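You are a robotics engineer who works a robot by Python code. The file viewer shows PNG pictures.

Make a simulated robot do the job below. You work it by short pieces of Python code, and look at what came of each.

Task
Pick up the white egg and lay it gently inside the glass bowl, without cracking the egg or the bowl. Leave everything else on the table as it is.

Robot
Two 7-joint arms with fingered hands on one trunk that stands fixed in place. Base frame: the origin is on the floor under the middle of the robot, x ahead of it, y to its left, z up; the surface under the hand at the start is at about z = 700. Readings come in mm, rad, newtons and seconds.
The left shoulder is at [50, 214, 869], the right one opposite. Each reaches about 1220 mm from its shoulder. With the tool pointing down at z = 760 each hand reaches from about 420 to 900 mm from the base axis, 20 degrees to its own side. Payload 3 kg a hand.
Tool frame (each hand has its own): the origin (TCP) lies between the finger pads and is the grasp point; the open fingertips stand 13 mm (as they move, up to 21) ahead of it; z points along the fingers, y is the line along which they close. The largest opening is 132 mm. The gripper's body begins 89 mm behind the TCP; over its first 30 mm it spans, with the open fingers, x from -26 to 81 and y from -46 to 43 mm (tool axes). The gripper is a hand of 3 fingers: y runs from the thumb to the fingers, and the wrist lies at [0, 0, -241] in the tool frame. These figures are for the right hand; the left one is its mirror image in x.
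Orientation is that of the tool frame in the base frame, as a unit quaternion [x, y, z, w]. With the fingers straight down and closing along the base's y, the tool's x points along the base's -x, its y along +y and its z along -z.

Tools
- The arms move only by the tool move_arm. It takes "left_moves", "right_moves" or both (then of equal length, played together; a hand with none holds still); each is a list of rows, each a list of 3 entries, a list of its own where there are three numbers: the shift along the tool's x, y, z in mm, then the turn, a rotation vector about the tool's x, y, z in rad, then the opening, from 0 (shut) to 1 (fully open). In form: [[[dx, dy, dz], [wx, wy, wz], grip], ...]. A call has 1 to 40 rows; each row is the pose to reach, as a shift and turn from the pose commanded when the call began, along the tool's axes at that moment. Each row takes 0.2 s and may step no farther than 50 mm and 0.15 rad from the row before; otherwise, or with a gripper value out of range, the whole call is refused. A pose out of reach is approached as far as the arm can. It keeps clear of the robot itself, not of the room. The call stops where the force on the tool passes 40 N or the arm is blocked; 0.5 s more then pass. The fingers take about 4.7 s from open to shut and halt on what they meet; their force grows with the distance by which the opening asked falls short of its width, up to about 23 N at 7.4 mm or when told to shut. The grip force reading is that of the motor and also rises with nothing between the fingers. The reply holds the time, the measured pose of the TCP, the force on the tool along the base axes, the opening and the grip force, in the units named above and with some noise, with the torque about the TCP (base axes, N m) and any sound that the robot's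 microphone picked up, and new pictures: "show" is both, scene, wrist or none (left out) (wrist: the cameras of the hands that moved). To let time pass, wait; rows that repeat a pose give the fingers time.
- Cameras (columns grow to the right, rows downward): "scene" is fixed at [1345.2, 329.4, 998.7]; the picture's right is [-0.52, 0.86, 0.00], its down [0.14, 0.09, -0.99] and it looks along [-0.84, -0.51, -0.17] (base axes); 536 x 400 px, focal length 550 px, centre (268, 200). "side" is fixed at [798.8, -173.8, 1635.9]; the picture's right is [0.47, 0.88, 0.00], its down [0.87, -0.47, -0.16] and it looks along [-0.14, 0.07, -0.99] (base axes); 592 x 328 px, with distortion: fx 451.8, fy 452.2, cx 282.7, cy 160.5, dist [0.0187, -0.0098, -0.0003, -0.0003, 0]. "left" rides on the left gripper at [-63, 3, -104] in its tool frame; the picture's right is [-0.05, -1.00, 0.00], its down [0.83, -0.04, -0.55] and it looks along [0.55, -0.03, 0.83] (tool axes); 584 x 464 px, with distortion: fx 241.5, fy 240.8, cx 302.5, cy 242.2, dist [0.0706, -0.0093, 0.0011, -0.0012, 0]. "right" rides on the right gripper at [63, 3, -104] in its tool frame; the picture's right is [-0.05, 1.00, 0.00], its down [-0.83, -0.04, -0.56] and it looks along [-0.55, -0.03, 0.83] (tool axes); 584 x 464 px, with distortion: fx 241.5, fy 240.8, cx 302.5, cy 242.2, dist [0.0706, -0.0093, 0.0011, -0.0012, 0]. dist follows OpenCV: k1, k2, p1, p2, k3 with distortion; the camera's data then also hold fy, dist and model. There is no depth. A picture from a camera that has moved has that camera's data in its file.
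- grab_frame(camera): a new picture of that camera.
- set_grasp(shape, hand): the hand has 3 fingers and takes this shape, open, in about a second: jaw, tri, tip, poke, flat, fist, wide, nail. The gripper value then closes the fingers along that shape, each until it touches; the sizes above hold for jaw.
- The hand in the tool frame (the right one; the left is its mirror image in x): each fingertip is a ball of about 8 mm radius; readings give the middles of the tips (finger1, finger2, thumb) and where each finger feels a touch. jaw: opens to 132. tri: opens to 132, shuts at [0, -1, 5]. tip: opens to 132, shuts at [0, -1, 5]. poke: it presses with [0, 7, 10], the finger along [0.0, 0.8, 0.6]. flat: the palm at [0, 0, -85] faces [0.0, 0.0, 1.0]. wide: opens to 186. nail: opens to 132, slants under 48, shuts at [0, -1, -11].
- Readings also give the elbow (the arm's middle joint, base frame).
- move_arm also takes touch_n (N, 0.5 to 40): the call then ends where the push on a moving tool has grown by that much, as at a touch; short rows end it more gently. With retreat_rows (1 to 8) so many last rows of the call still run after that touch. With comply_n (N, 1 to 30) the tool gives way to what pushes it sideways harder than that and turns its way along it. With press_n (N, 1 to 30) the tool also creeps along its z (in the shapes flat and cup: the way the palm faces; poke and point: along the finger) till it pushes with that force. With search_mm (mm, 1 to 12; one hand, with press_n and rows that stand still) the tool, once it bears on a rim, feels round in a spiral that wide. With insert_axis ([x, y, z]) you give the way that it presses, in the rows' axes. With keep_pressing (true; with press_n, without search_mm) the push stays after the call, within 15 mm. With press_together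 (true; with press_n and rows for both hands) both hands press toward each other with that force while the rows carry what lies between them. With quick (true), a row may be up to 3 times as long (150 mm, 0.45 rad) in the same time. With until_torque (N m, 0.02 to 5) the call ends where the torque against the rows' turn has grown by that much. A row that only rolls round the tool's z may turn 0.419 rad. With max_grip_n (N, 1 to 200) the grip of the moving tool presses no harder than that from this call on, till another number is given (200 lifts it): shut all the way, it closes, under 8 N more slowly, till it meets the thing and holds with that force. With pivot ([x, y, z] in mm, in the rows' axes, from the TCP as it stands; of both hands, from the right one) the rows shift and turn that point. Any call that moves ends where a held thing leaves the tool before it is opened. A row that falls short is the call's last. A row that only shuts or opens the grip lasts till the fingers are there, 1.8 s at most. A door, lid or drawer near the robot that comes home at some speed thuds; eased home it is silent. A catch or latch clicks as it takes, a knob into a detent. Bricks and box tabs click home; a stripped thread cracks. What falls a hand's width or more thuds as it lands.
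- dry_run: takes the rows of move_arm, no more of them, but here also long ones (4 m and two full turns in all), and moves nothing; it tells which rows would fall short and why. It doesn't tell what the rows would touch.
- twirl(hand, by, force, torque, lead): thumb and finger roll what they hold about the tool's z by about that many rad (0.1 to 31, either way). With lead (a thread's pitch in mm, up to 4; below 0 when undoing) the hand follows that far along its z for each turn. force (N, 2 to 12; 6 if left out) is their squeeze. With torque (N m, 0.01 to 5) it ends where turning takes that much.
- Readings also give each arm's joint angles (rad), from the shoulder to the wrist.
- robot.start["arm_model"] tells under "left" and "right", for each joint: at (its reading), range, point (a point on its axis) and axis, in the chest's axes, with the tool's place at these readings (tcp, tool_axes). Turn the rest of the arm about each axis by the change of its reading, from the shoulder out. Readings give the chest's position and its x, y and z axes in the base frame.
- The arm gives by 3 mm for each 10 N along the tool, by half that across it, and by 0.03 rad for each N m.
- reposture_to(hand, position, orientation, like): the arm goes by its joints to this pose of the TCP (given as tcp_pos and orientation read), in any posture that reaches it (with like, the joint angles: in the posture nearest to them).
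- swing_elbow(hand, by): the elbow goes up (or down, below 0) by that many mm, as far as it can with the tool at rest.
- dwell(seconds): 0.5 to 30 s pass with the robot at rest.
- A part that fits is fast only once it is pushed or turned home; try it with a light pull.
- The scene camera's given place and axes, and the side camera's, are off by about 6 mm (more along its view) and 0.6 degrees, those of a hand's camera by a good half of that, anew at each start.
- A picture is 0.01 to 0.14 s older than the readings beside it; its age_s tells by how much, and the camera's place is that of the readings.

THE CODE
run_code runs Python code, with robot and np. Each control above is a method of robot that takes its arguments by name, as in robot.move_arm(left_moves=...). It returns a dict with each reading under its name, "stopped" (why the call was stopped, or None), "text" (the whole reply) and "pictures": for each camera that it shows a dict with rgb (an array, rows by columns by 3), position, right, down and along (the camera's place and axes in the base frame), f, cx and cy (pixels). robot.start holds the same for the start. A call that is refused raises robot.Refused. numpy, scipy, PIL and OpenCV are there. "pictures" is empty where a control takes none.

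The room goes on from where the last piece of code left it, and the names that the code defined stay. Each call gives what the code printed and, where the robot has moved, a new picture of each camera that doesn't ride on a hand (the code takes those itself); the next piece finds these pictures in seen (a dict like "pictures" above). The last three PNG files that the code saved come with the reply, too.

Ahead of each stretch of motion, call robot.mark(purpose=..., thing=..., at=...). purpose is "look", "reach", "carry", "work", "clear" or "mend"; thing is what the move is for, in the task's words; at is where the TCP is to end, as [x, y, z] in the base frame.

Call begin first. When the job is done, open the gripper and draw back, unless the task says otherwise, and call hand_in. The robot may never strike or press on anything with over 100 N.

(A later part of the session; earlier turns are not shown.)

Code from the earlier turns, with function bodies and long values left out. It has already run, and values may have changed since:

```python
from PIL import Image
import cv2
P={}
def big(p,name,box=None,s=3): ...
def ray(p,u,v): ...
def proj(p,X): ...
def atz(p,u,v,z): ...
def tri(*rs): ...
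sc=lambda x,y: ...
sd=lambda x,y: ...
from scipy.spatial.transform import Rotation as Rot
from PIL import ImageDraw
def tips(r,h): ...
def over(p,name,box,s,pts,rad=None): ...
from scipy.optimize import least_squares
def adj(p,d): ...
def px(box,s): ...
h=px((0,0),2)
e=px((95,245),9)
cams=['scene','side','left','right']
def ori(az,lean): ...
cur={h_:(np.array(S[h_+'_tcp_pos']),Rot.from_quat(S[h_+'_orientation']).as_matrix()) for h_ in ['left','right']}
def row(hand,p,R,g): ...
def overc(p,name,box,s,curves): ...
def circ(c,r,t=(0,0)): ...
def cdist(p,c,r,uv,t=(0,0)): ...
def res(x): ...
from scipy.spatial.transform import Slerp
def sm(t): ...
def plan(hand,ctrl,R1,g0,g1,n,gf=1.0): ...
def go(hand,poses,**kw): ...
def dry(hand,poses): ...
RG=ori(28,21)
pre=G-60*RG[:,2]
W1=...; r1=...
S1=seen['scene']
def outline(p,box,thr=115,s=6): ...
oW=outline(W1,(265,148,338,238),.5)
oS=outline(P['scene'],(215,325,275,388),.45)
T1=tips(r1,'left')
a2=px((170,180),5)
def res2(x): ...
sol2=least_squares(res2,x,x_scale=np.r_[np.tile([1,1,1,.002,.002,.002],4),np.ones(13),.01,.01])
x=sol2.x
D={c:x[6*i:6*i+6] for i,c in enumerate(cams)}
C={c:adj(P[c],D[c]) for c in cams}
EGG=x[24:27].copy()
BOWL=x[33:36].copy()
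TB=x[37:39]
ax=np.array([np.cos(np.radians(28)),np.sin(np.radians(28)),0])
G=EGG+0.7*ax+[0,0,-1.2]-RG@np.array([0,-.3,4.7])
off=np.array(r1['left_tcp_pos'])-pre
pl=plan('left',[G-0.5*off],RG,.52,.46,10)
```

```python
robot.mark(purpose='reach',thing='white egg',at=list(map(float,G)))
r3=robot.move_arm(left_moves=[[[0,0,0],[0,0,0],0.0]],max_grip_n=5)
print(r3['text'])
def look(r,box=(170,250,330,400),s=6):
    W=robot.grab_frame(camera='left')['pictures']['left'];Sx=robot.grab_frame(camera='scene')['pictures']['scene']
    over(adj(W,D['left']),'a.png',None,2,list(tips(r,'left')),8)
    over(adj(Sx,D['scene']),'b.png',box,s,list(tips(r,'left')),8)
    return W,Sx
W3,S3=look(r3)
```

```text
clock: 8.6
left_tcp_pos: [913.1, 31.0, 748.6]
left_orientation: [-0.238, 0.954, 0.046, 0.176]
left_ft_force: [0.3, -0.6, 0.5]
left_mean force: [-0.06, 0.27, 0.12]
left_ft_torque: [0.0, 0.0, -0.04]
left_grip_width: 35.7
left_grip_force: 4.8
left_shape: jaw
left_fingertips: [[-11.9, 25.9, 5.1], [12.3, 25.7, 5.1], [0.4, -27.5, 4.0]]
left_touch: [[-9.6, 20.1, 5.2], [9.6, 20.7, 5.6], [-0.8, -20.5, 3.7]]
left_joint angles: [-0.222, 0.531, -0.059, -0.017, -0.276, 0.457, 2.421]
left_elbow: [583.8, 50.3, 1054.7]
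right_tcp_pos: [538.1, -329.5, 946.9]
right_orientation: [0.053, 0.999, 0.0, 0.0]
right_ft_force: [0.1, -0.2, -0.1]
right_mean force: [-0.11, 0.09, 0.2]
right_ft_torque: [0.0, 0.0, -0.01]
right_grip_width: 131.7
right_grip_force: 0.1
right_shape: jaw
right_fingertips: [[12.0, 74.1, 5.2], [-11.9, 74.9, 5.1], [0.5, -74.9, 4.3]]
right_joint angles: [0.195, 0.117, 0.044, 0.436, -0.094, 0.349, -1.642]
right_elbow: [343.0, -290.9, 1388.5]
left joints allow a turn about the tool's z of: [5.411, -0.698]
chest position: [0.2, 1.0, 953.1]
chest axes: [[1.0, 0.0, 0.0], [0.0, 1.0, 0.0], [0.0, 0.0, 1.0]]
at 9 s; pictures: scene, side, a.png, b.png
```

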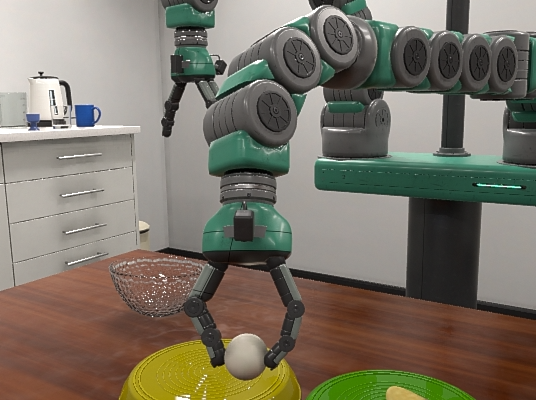

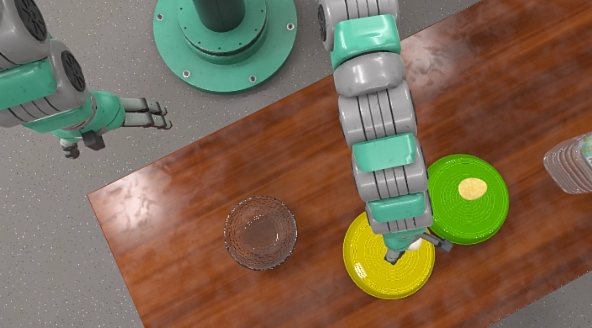

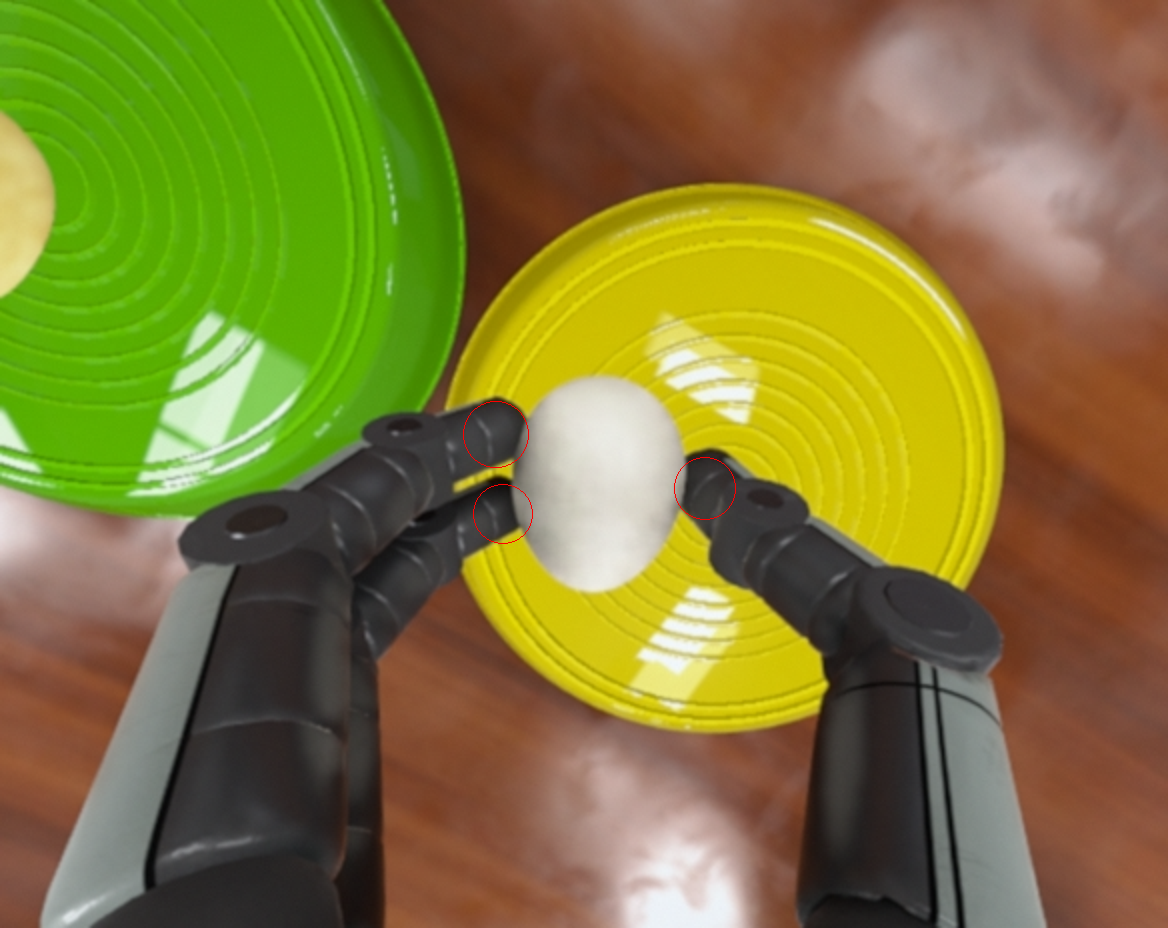

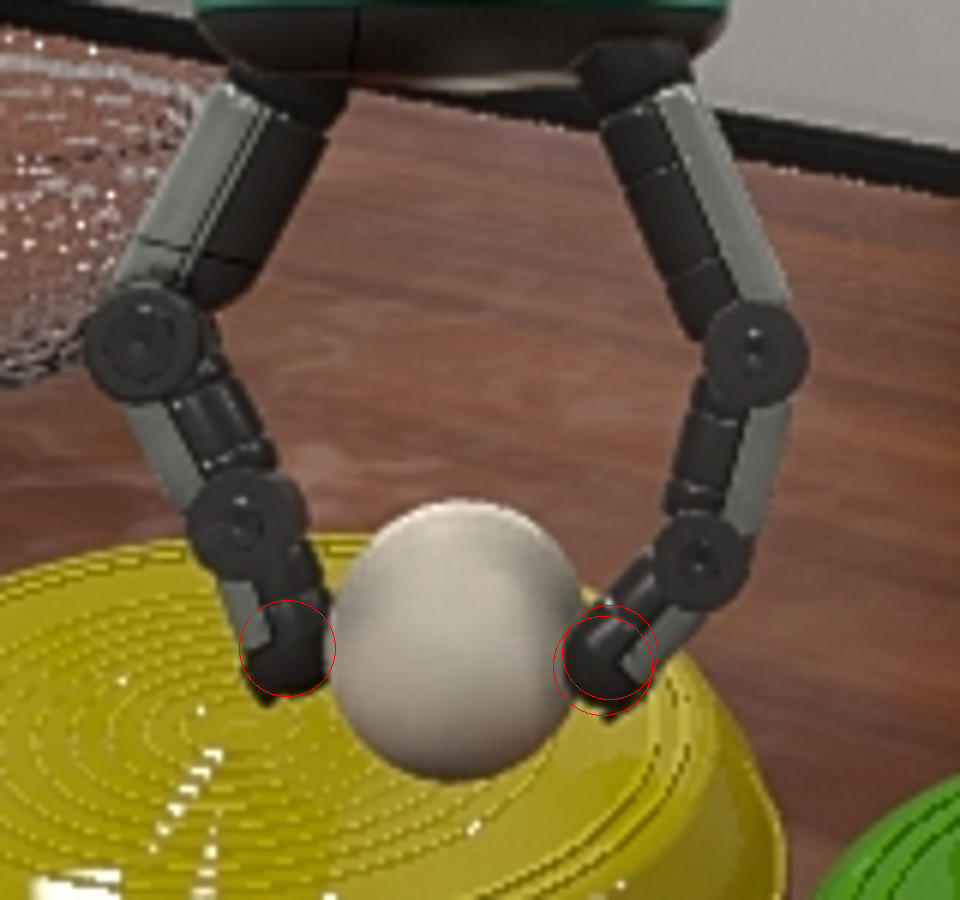

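```python
sil=np.array([e(*q) for q in [(110,60),(124,207),(140,285),(165,355),(200,430),(250,505),(320,572),(400,622),(480,644),(565,652),(660,643),(740,620),(820,572),(895,505),(950,430),(990,350),(1012,280),(1028,205),(1040,60)]],np.float32)
RBw=Rot.from_rotvec([*TB,0]).as_matrix();nb=RBw[:,2]
pr=[]
for d in [0,5,10,20,30,40,45,50,55,58,61,63,65,66,67,68,70]:
    lo,hi=0,80
    for _ in range(10):
        m=(lo+hi)/2;q=proj(C['scene'],circ(BOWL-nb*d,m,TB)[::12])
        if min(cv2.pointPolygonTest(sil,(float(u),float(v)),True) for u,v in q)>=0: lo=m
        else: hi=m
    pr.append((d,lo));print(d,round(lo,1),round(circ(BOWL-nb*d,lo,TB)[:,2].min(),1))
pr=np.array(pr)
dd=np.linspace(0,65,200);wall=np.c_[np.interp(dd,pr[:,0],pr[:,1]),-dd]
def disc(xs,y,z,r): return [(x_,y+r*np.cos(t),z+r*np.sin(t),0) for x_ in xs for t in np.linspace(0,6.28,24)]
def handpts(o):
    p=[(12,26+o,5,8.5),(-12,26+o,5,8.5),(0,-27.5-o,4,8.5),(16,26+o,15,0),(-16,26+o,15,0),(0,-31-o,14,0)]
    p+=disc([-21,21],40+.8*o,-10,8)+disc([-22,22],49+.5*o,-44,9)+disc([-10,10],-35-.85*o,-16,9.3)+disc([-11,11],-52-.4*o,-47,9.6)
    return np.array(p)
EGGT=Rot.from_quat(r3['left_orientation']).as_matrix().T@(EGG-np.array(r3['left_tcp_pos']))+[0,.3,0];print('egg in tool',EGGT)
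def clear(p,R,o):
    H=handpts(o);w=(p+H[:,:3]@R.T-BOWL)@RBw;q=np.c_[np.hypot(w[:,0],w[:,1]),w[:,2]]
    d=np.linalg.norm(q[:,None]-wall[None],axis=2).min(1)
    out=(q[:,1]<0)&(q[:,0]>np.interp(-q[:,1],pr[:,0],pr[:,1]))
    d=np.where(out,-d,d)-H[:,3]-4
    return d.min(),H[d.argmin()]
for az,lean in [(0,21),(0,15),(0,10),(-10,12),(-10,10),(-10,8),(-20,8)]:
    R=ori(az,lean);best=max((clear(np.array([ex,ey,725])-R@EGGT,R,5)[0],ex,ey) for ex in range(768,790) for ey in range(-224,-208))
    c0=clear(np.array([774,-216,725])-R@EGGT,R,5)
    B=np.array([best[1],best[2],725])-R@EGGT
    t=robot.dry_run(left_moves=[row('left',G+[-15,-8,60],RG,0),row('left',B+nb*85,R,0),row('left',B,R,0),row('left',B+nb*150,R,0)])['text'].split('\n')[0]
    print(az,lean,best,c0,t)
```

```text
0 70.6 759.3
5 69.7 754.4
10 68.6 749.6
20 65.5 739.9
30 61.3 730.4
40 56.0 720.9
45 52.9 716.3
50 48.7 711.7
55 44.0 707.2
58 40.7 704.5
61 36.7 701.9
63 34.0 700.2
65 30.5 698.5
66 28.3 697.7
67 25.9 697.0
68 23.0 696.3
70 16.9 694.9
egg in tool [-0.702  0.441  2.604]
0 21 (np.float64(-0.22223964855194467), 785, -213) (np.float64(-4.2898657811339636), array([ 11.   , -62.8  , -43.163,   0.   ])) every row is in reach
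0 15 (np.float64(0.8063277443096002), 781, -214) (np.float64(-2.115776989030717), array([ 11.   , -62.8  , -43.163,   0.   ])) every row is in reach
0 10 (np.float64(1.3960310594846872), 778, -214) (np.float64(-0.38942745441886206), array([ 11.   , -61.439, -40.932,   0.   ])) every row is in reach
-10 12 (np.float64(0.9857444362183321), 778, -215) (np.float64(0.19907793818484976), array([ 11.   , -61.439, -40.932,   0.   ])) every row is in reach
-10 10 (np.float64(1.2909796395592172), 777, -215) (np.float64(0.712695882269843), array([ 11.   , -61.439, -40.932,   0.   ])) every row is in reach
-10 8 (np.float64(1.52037235320062), 776, -215) (np.float64(0.789252958306121), array([  0., -36.,  14.,   0.])) every row is in reach
-20 8 (np.float64(1.4403465653009002), 776, -216) (np.float64(1.1830125282928892), array([  0., -36.,  14.,   0.])) every row is in reach
at 9 s; pictures: scene, side
```

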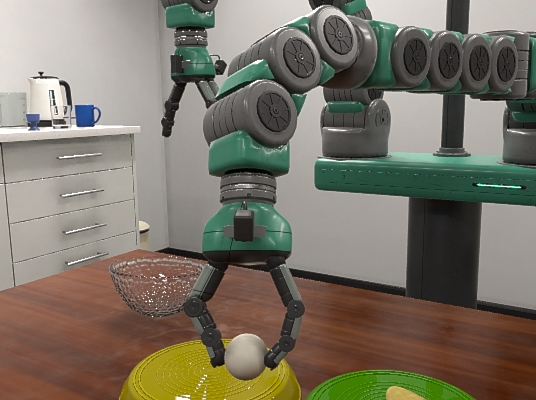

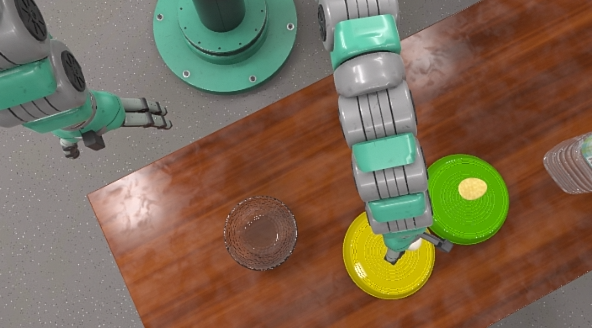

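```python
RBo=ori(-10,9);B=np.array([776,-214.5,727])-RBo@EGGT;Bpre=B+nb*68
pl=plan('left',[cur['left'][0]+[-15,-10,115],Bpre+[5,5,85],Bpre],RBo,0,0,22)
rimc=circ(BOWL,70,TB)
cl=[round(float(np.linalg.norm(rimc-(p+R@EGGT),axis=1).min()),0) for p,R,_ in pl];print(cl,[round(p[2]) for p,_,_ in pl])
if dry('left',pl) and min(cl)>58:
    robot.mark(purpose='carry',thing='white egg',at=list(map(float,B)))
    r4=go('left',pl,max_grip_n=5)
    print(Bpre)
    W4,S4=look(r4,(85,170,235,330),6)
    overc(adj(W4,D['left']),'c.png',None,2,[circ(BOWL,70,TB),circ(BOWL-nb*60,30,TB)])
```

```text
[215.0, 213.0, 210.0, 205.0, 197.0, 186.0, 173.0, 156.0, 138.0, 120.0, 102.0, 88.0, 79.0, 75.0, 75.0, 76.0, 77.0, 78.0, 77.0, 75.0, 74.0, 73.0] [751, 757, 766, 777, 789, 802, 815, 826, 836, 843, 848, 850, 849, 846, 840, 833, 825, 817, 809, 803, 799, 797]
every row is in reach
left fingertips at the last pose, as now bent (base frame): [[785.0, -191.0, 795.0], [762.0, -186.0, 791.0], [764.0, -241.0, 794.0]]
clock: 13.3
left_tcp_pos: [768.9, -214.5, 796.8]
left_orientation: [0.087, 0.993, -0.007, 0.08]
left_ft_force: [-0.2, -0.6, -0.3]
left_ft_torque: [-0.04, 0.0, -0.02]
left_grip_width: 35.1
left_grip_force: 5.4
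left_shape: jaw
left_fingertips: [[-11.9, 25.9, 5.1], [12.3, 25.7, 5.1], [0.4, -27.5, 4.0]]
left_touch: [[-10.7, 20.4, 4.6], [9.0, 19.1, 5.4], [-0.2, -19.8, 4.3]]
left_joint angles: [-0.262, 0.508, -0.204, -0.033, -0.058, 0.536, 2.061]
left_elbow: [524.6, -55.5, 1097.7]
right_tcp_pos: [538.1, -329.4, 946.8]
right_orientation: [0.053, 0.999, 0.0, 0.0]
right_ft_force: [0.6, -1.1, -0.8]
right_ft_torque: [0.0, 0.02, -0.02]
right_grip_width: 131.7
right_grip_force: 0.1
right_shape: jaw
right_fingertips: [[12.0, 74.1, 5.2], [-11.9, 74.9, 5.1], [0.5, -74.9, 4.3]]
right_joint angles: [0.195, 0.117, 0.044, 0.436, -0.094, 0.349, -1.642]
right_elbow: [343.0, -290.9, 1388.5]
left joints allow a turn about the tool's z of: [5.061, -1.047]
chest position: [0.2, 1.0, 953.1]
chest axes: [[1.0, 0.0, 0.0], [0.0, 1.0, 0.0], [0.0, 0.0, 1.0]]
[ 768.244 -214.308  797.141]
at 13 s; pictures: scene, side, a.png, b.png, c.png
```

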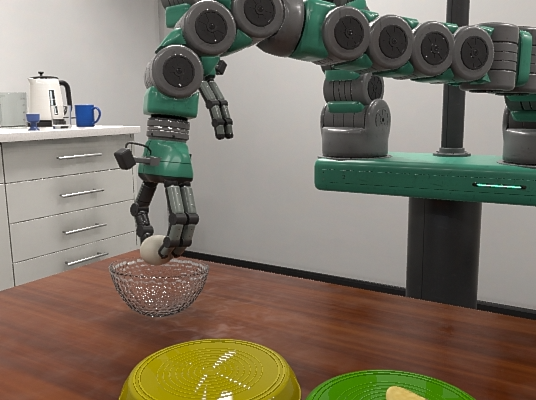

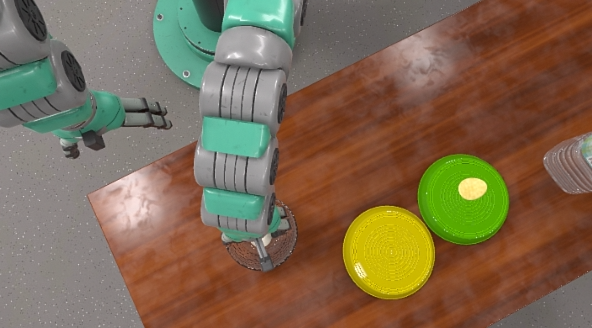

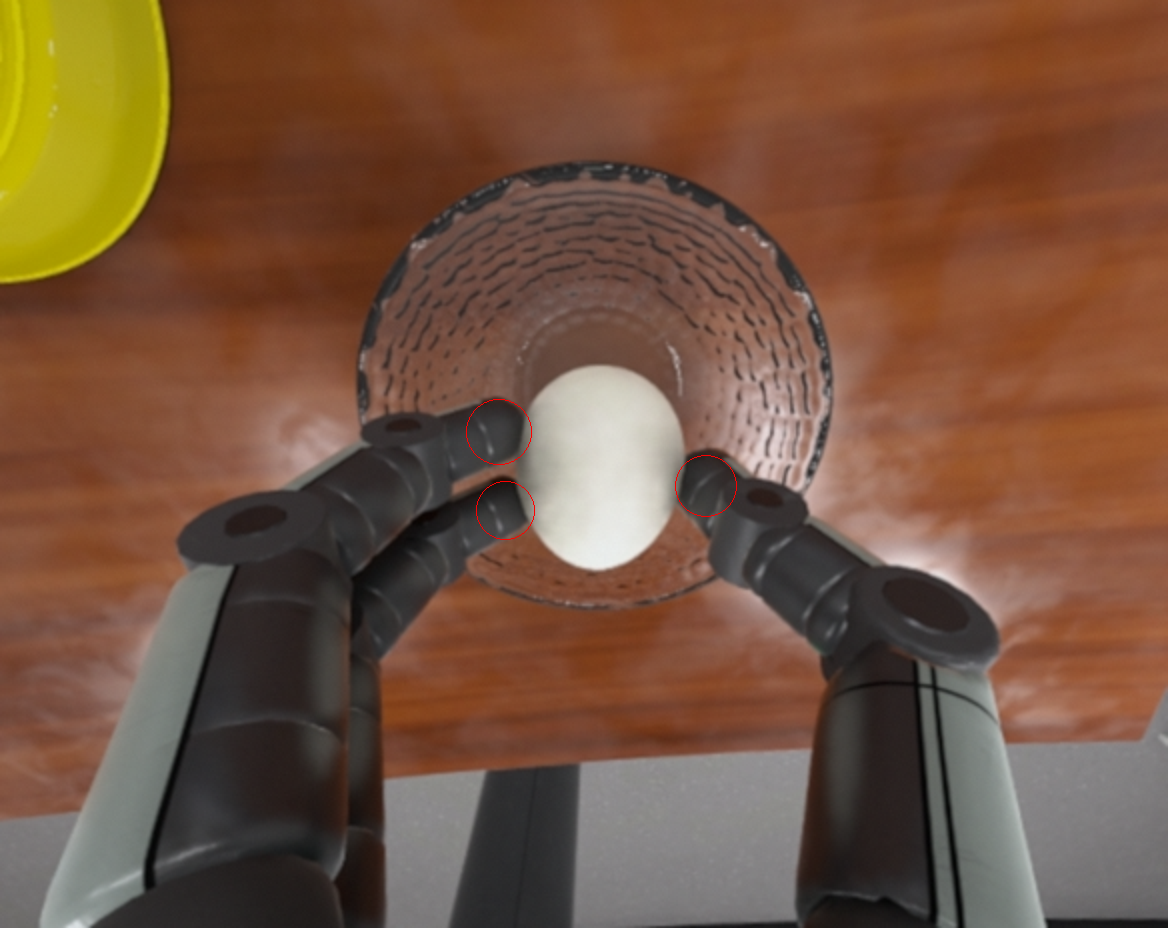

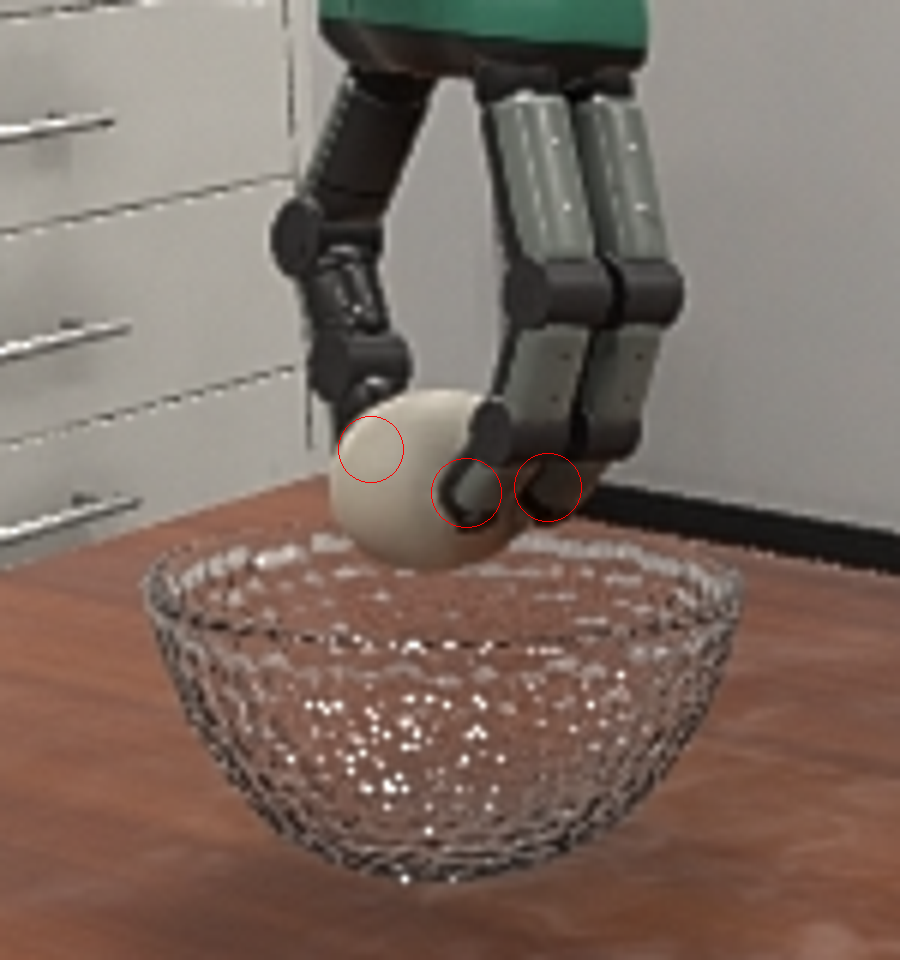

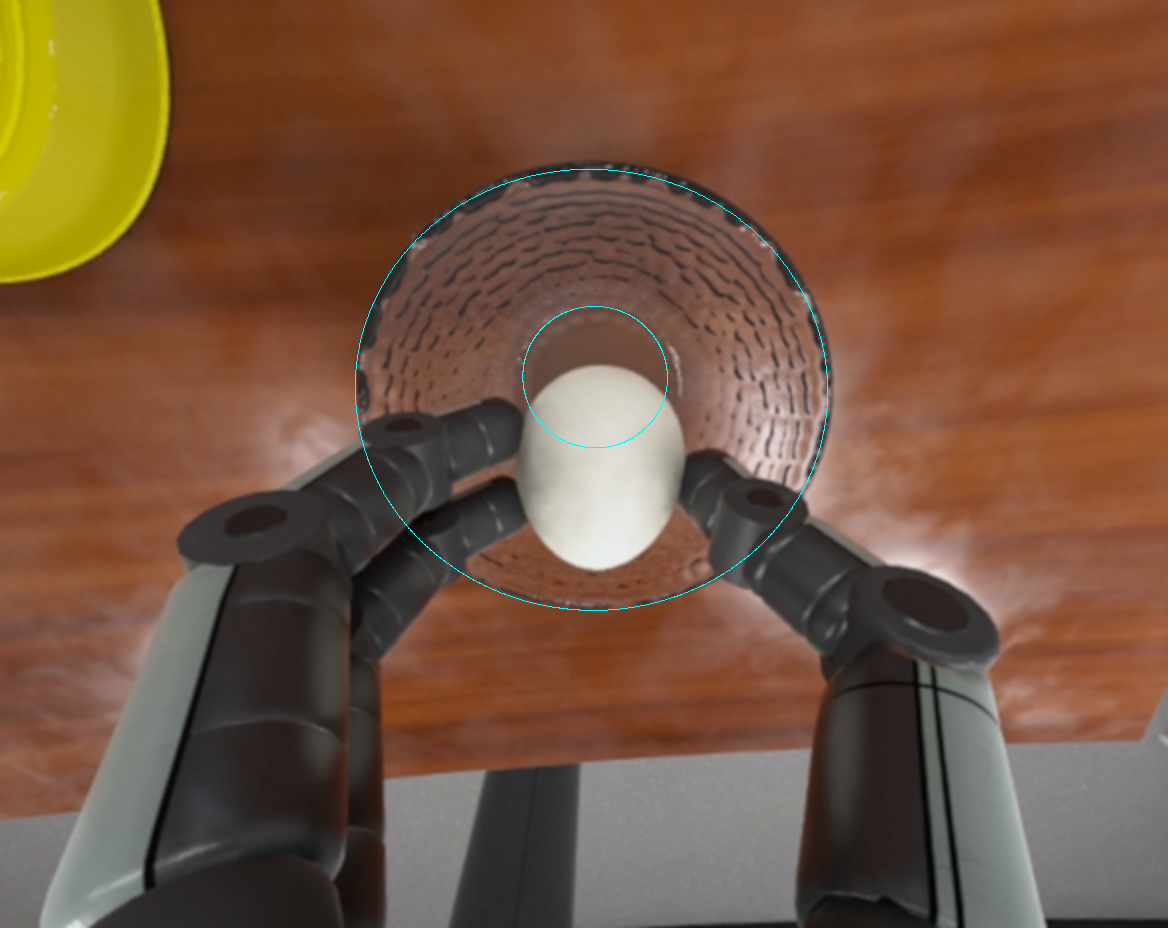

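```python
B2=B+[1.0,-1.0,0]
def onaxis(z): return B2+nb*(z-B2[2])/nb[2]
robot.mark(purpose='carry',thing='white egg',at=list(map(float,onaxis(736))))
r5=robot.move_arm(left_moves=[row('left',*q) for q in plan('left',[onaxis(750)],RBo,0,0,6)],max_grip_n=5)
cur['left']=(onaxis(750),RBo)
if not r5['stopped']:
    r6=go('left',[(onaxis(750-1.25*i),RBo,0) for i in range(1,19)],max_grip_n=5,touch_n=1.2)
else: r6=r5
print('stage1',r5['stopped'],r5['clock'],r5['left_tcp_pos'],r5['left_grip_width'],r5.get('left_touch'),r5['left_ft_force'])
W6,S6=look(r6,(85,200,235,330),7)
```

```text
clock: 18.5
left_tcp_pos: [775.6, -216.2, 734.3]
left_orientation: [0.086, 0.993, -0.007, 0.08]
left_ft_force: [-0.2, 0.2, 0.1]
left_ft_torque: [-0.01, 0.05, 0.04]
left_grip_width: 35.1
left_grip_force: 4.7
left_shape: jaw
left_fingertips: [[-11.9, 25.9, 5.1], [12.5, 25.7, 4.5], [0.4, -27.5, 4.0]]
left_touch: [[-10.2, 19.8, 5.1], [8.8, 18.2, 5.8], [-1.1, -20.8, 4.0]]
left_joint angles: [-0.291, 0.545, -0.185, -0.042, -0.098, 0.513, 2.053]
left_elbow: [526.4, -57.9, 1048.5]
right_tcp_pos: [538.1, -329.4, 946.9]
right_orientation: [0.053, 0.999, 0.0, 0.0]
right_ft_force: [-0.7, 0.6, -0.1]
right_ft_torque: [0.0, 0.03, 0.0]
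right_grip_width: 131.7
right_grip_force: 0.0
right_shape: jaw
right_fingertips: [[12.0, 74.1, 5.2], [-11.9, 74.9, 5.1], [0.5, -74.9, 4.3]]
right_joint angles: [0.195, 0.117, 0.044, 0.436, -0.094, 0.349, -1.642]
right_elbow: [343.0, -290.9, 1388.5]
left joints allow a turn about the tool's z of: [5.061, -1.047]
chest position: [0.2, 1.0, 953.1]
chest axes: [[1.0, 0.0, 0.0], [0.0, 1.0, 0.0], [0.0, 0.0, 1.0]]
stopped in row 15 (left hand): the force on the tool changed by as much as was asked; the commanded pose now lies on the row's line, as far along as the tool got
stage1 None 14.9 [774.5, -215.2, 750.7] 35.1 [[-9.4, 20.1, 4.9], [8.4, 19.3, 4.7], [-0.8, -20.8, 3.1]] [0.8, -0.2, -1.2]
at 18 s; pictures: scene, side, a.png, b.png
```

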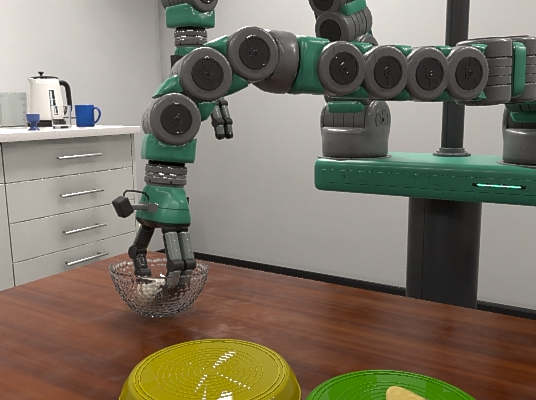

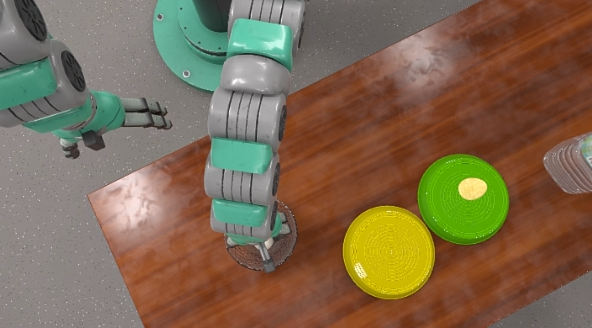

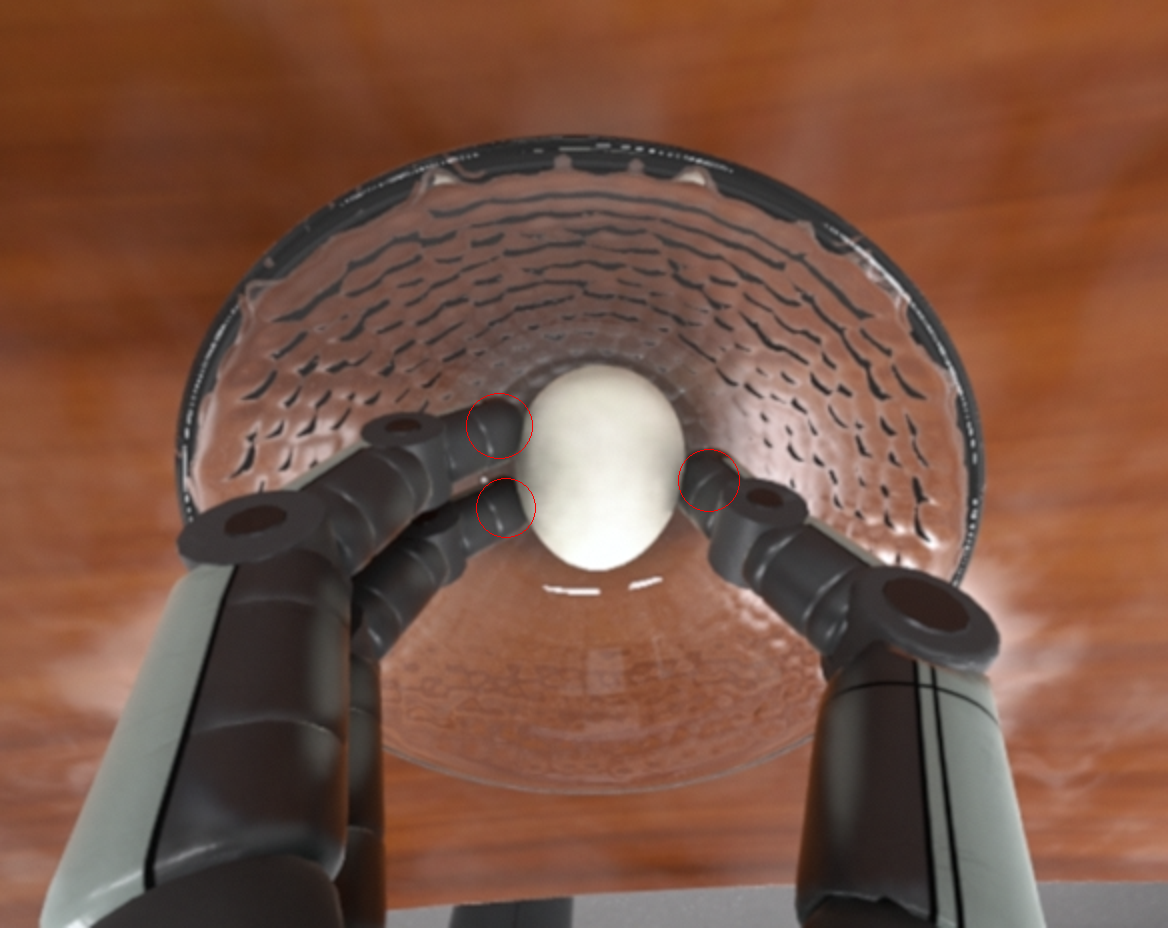

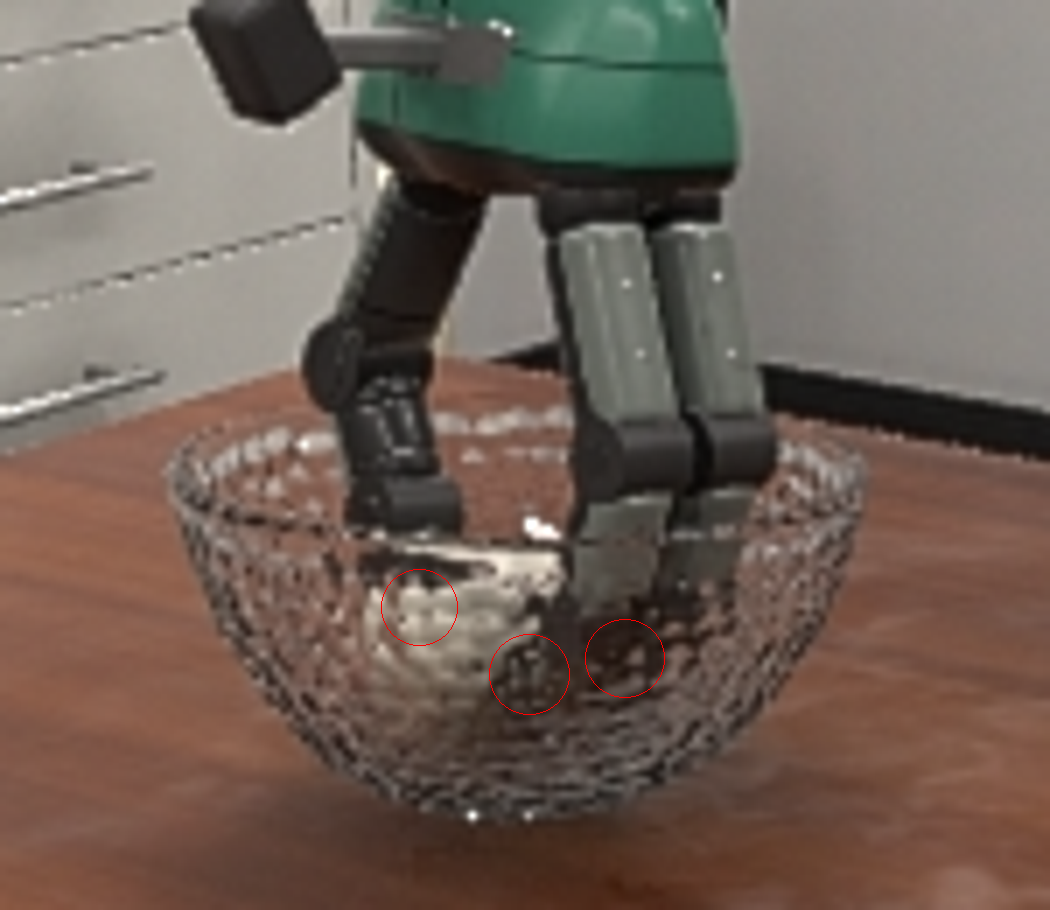

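```python
p6=np.array(r6['left_tcp_pos']);cur['left']=(onaxis(p6[2]),RBo)
print([round(clear(p6,RBo,o)[0],1) for o in (0,4,6,8)])
robot.mark(purpose='clear',thing='white egg',at=list(map(float,p6)))
r7=robot.move_arm(left_moves=[[[0,0,0],[0,0,0],gg] for gg in (.30,.33,.36)])
print(r7['text'])
W7,S7=look(r7,(85,200,235,330),7)
```

```text
[np.float64(7.5), np.float64(5.7), np.float64(4.4), np.float64(3.0)]
clock: 20.1
left_tcp_pos: [775.6, -216.1, 734.2]
left_orientation: [0.086, 0.993, -0.007, 0.08]
left_ft_force: [0.4, -0.2, -0.1]
left_mean force: [0.22, -0.22, 0.25]
left_ft_torque: [0.04, 0.0, -0.02]
left_grip_width: 45.5
left_grip_force: 0.1
left_shape: jaw
left_fingertips: [[-12.2, 31.1, 4.3], [11.8, 31.4, 5.7], [-0.2, -31.9, 4.7]]
left_joint angles: [-0.291, 0.545, -0.185, -0.042, -0.098, 0.513, 2.053]
left_elbow: [531.1, -57.5, 1047.3]
right_tcp_pos: [538.1, -329.4, 946.8]
right_orientation: [0.053, 0.999, 0.0, 0.0]
right_ft_force: [-0.1, 1.0, 0.7]
right_mean force: [0.23, 0.1, 0.18]
right_ft_torque: [0.02, 0.01, 0.01]
right_grip_width: 131.7
right_grip_force: 0.1
right_shape: jaw
right_fingertips: [[12.0, 74.1, 5.2], [-11.9, 74.9, 5.1], [0.5, -74.9, 4.3]]
right_joint angles: [0.195, 0.117, 0.044, 0.436, -0.094, 0.349, -1.642]
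right_elbow: [343.0, -290.9, 1388.5]
left joints allow a turn about the tool's z of: [5.061, -1.047]
chest position: [0.2, 1.0, 953.1]
chest axes: [[1.0, 0.0, 0.0], [0.0, 1.0, 0.0], [0.0, 0.0, 1.0]]
at 20 s; pictures: scene, side, a.png, b.png
```

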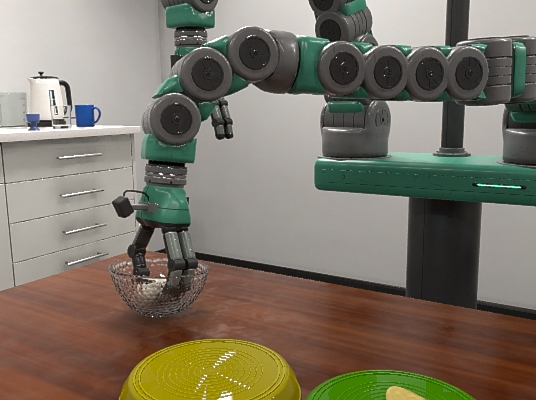

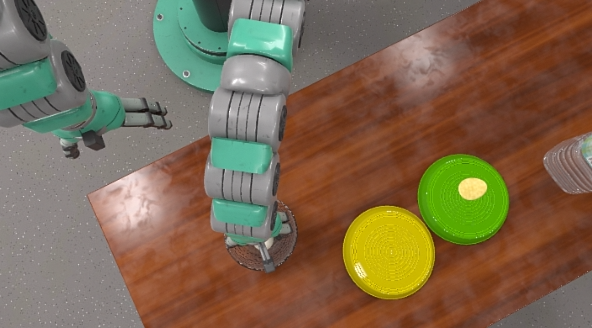

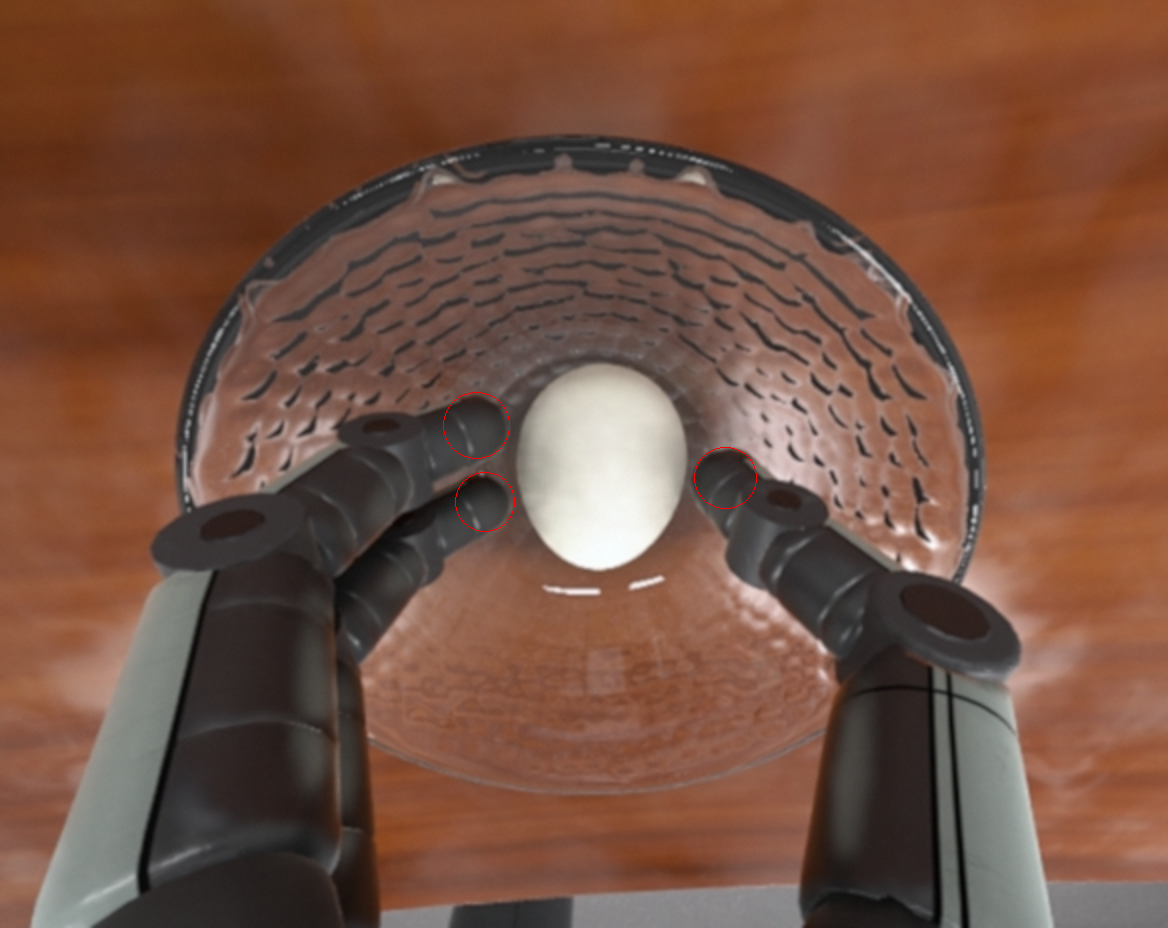

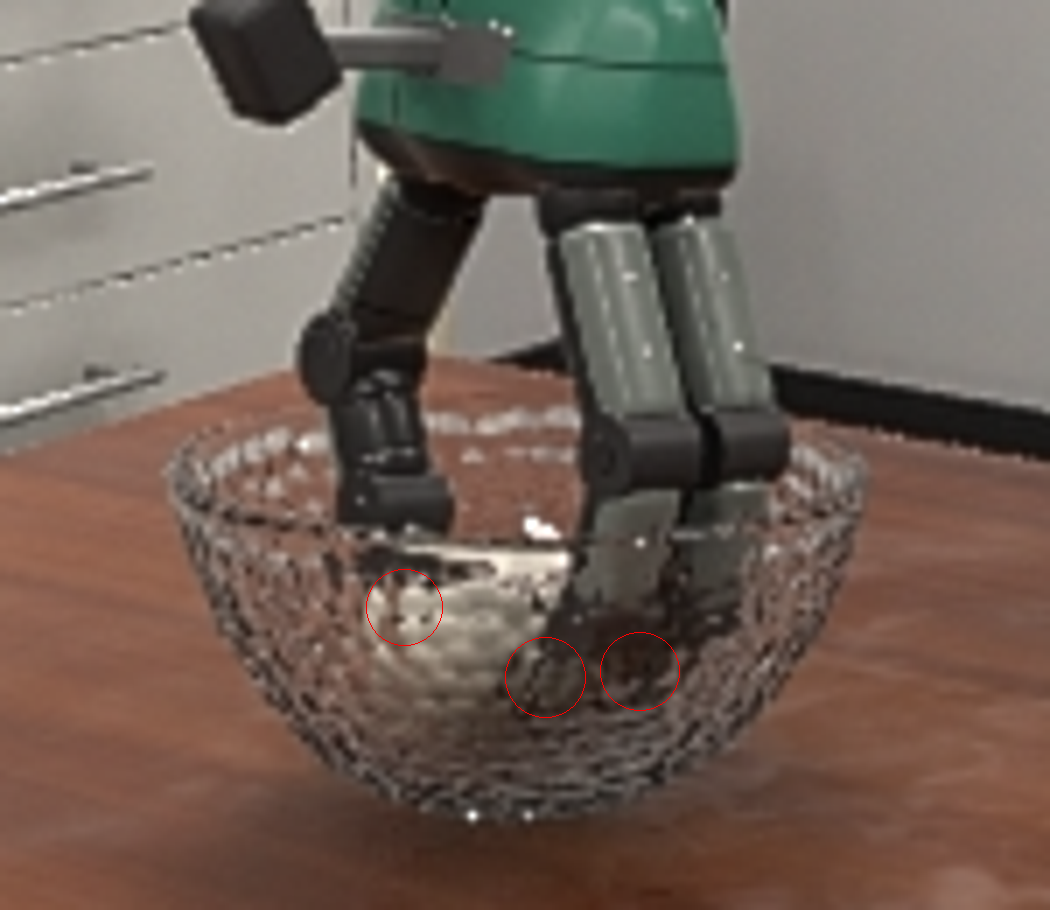

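```python
p0=cur['left'][0];END=np.array([745,-130,910.])
pl=plan('left',[p0+nb*60,p0+nb*120,p0+nb*165,END],RBo,.36,.36,16)
gg=.36;pl2=[]
for p,R,_ in pl:
    if p[2]>790: gg=min(1,gg+.06)
    pl2.append((p,R,gg))
print([(np.round(p).tolist(),round(g_,2)) for p,_,g_ in pl2])
if dry('left',pl2):
    robot.mark(purpose='clear',thing='white egg',at=list(map(float,END)))
    r8=go('left',pl2)
    W8=robot.grab_frame(camera='left')['pictures']['left'];big(W8,'a.png',None,2)
    sd8=robot.grab_frame(camera='side')['pictures']['side']
    Image.fromarray(np.vstack([P['side']['rgb'][120:320,200:],sd8['rgb'][120:320,200:]])).resize((1176,1200),Image.BICUBIC).save('b.png')
    big(robot.grab_frame(camera='scene')['pictures']['scene'],'c.png',(95,245,225,330),9)
```

```text
[([775.0, -216.0, 737.0], 0.36), ([774.0, -216.0, 745.0], 0.36), ([773.0, -216.0, 756.0], 0.36), ([772.0, -215.0, 771.0], 0.36), ([770.0, -215.0, 789.0], 0.36), ([768.0, -214.0, 808.0], 0.42), ([766.0, -213.0, 827.0], 0.48), ([764.0, -210.0, 846.0], 0.54), ([761.0, -204.0, 863.0], 0.6), ([758.0, -196.0, 878.0], 0.66), ([756.0, -185.0, 890.0], 0.72), ([753.0, -172.0, 898.0], 0.78), ([750.0, -157.0, 904.0], 0.84), ([747.0, -144.0, 908.0], 0.9), ([746.0, -134.0, 909.0], 0.96), ([745.0, -130.0, 910.0], 1)]
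every row is in reach
left fingertips at the last pose, as now bent (base frame): [[763.0, -101.0, 907.0], [740.0, -96.0, 902.0], [740.0, -161.0, 905.0]]
clock: 23.8
left_tcp_pos: [743.9, -129.1, 909.9]
left_orientation: [0.086, 0.993, -0.008, 0.08]
left_ft_force: [0.3, -0.4, 0.0]
left_ft_torque: [0.03, 0.0, -0.01]
left_grip_width: 128.0
left_grip_force: 0.1
left_shape: jaw
left_fingertips: [[-11.9, 72.1, 5.9], [11.7, 74.5, 5.1], [0.0, -72.3, 4.3]]
left_joint angles: [-0.162, 0.351, -0.215, 0.119, 0.148, 0.475, 1.941]
left_elbow: [486.6, 3.3, 1244.0]
right_tcp_pos: [538.1, -329.5, 946.9]
right_orientation: [0.053, 0.999, 0.0, 0.0]
right_ft_force: [-0.1, -0.6, -0.4]
right_ft_torque: [0.0, -0.05, -0.01]
right_grip_width: 131.7
right_grip_force: 0.2
right_shape: jaw
right_fingertips: [[12.0, 74.1, 5.2], [-11.9, 74.9, 5.1], [0.5, -74.9, 4.3]]
right_joint angles: [0.195, 0.117, 0.044, 0.436, -0.096, 0.349, -1.642]
right_elbow: [343.0, -290.9, 1388.5]
left joints allow a turn about the tool's z of: [5.061, -1.047]
chest position: [0.2, 1.0, 953.1]
chest axes: [[1.0, 0.0, 0.0], [0.0, 1.0, 0.0], [0.0, 0.0, 1.0]]
at 24 s; pictures: scene, side, a.png, b.png, c.png
```

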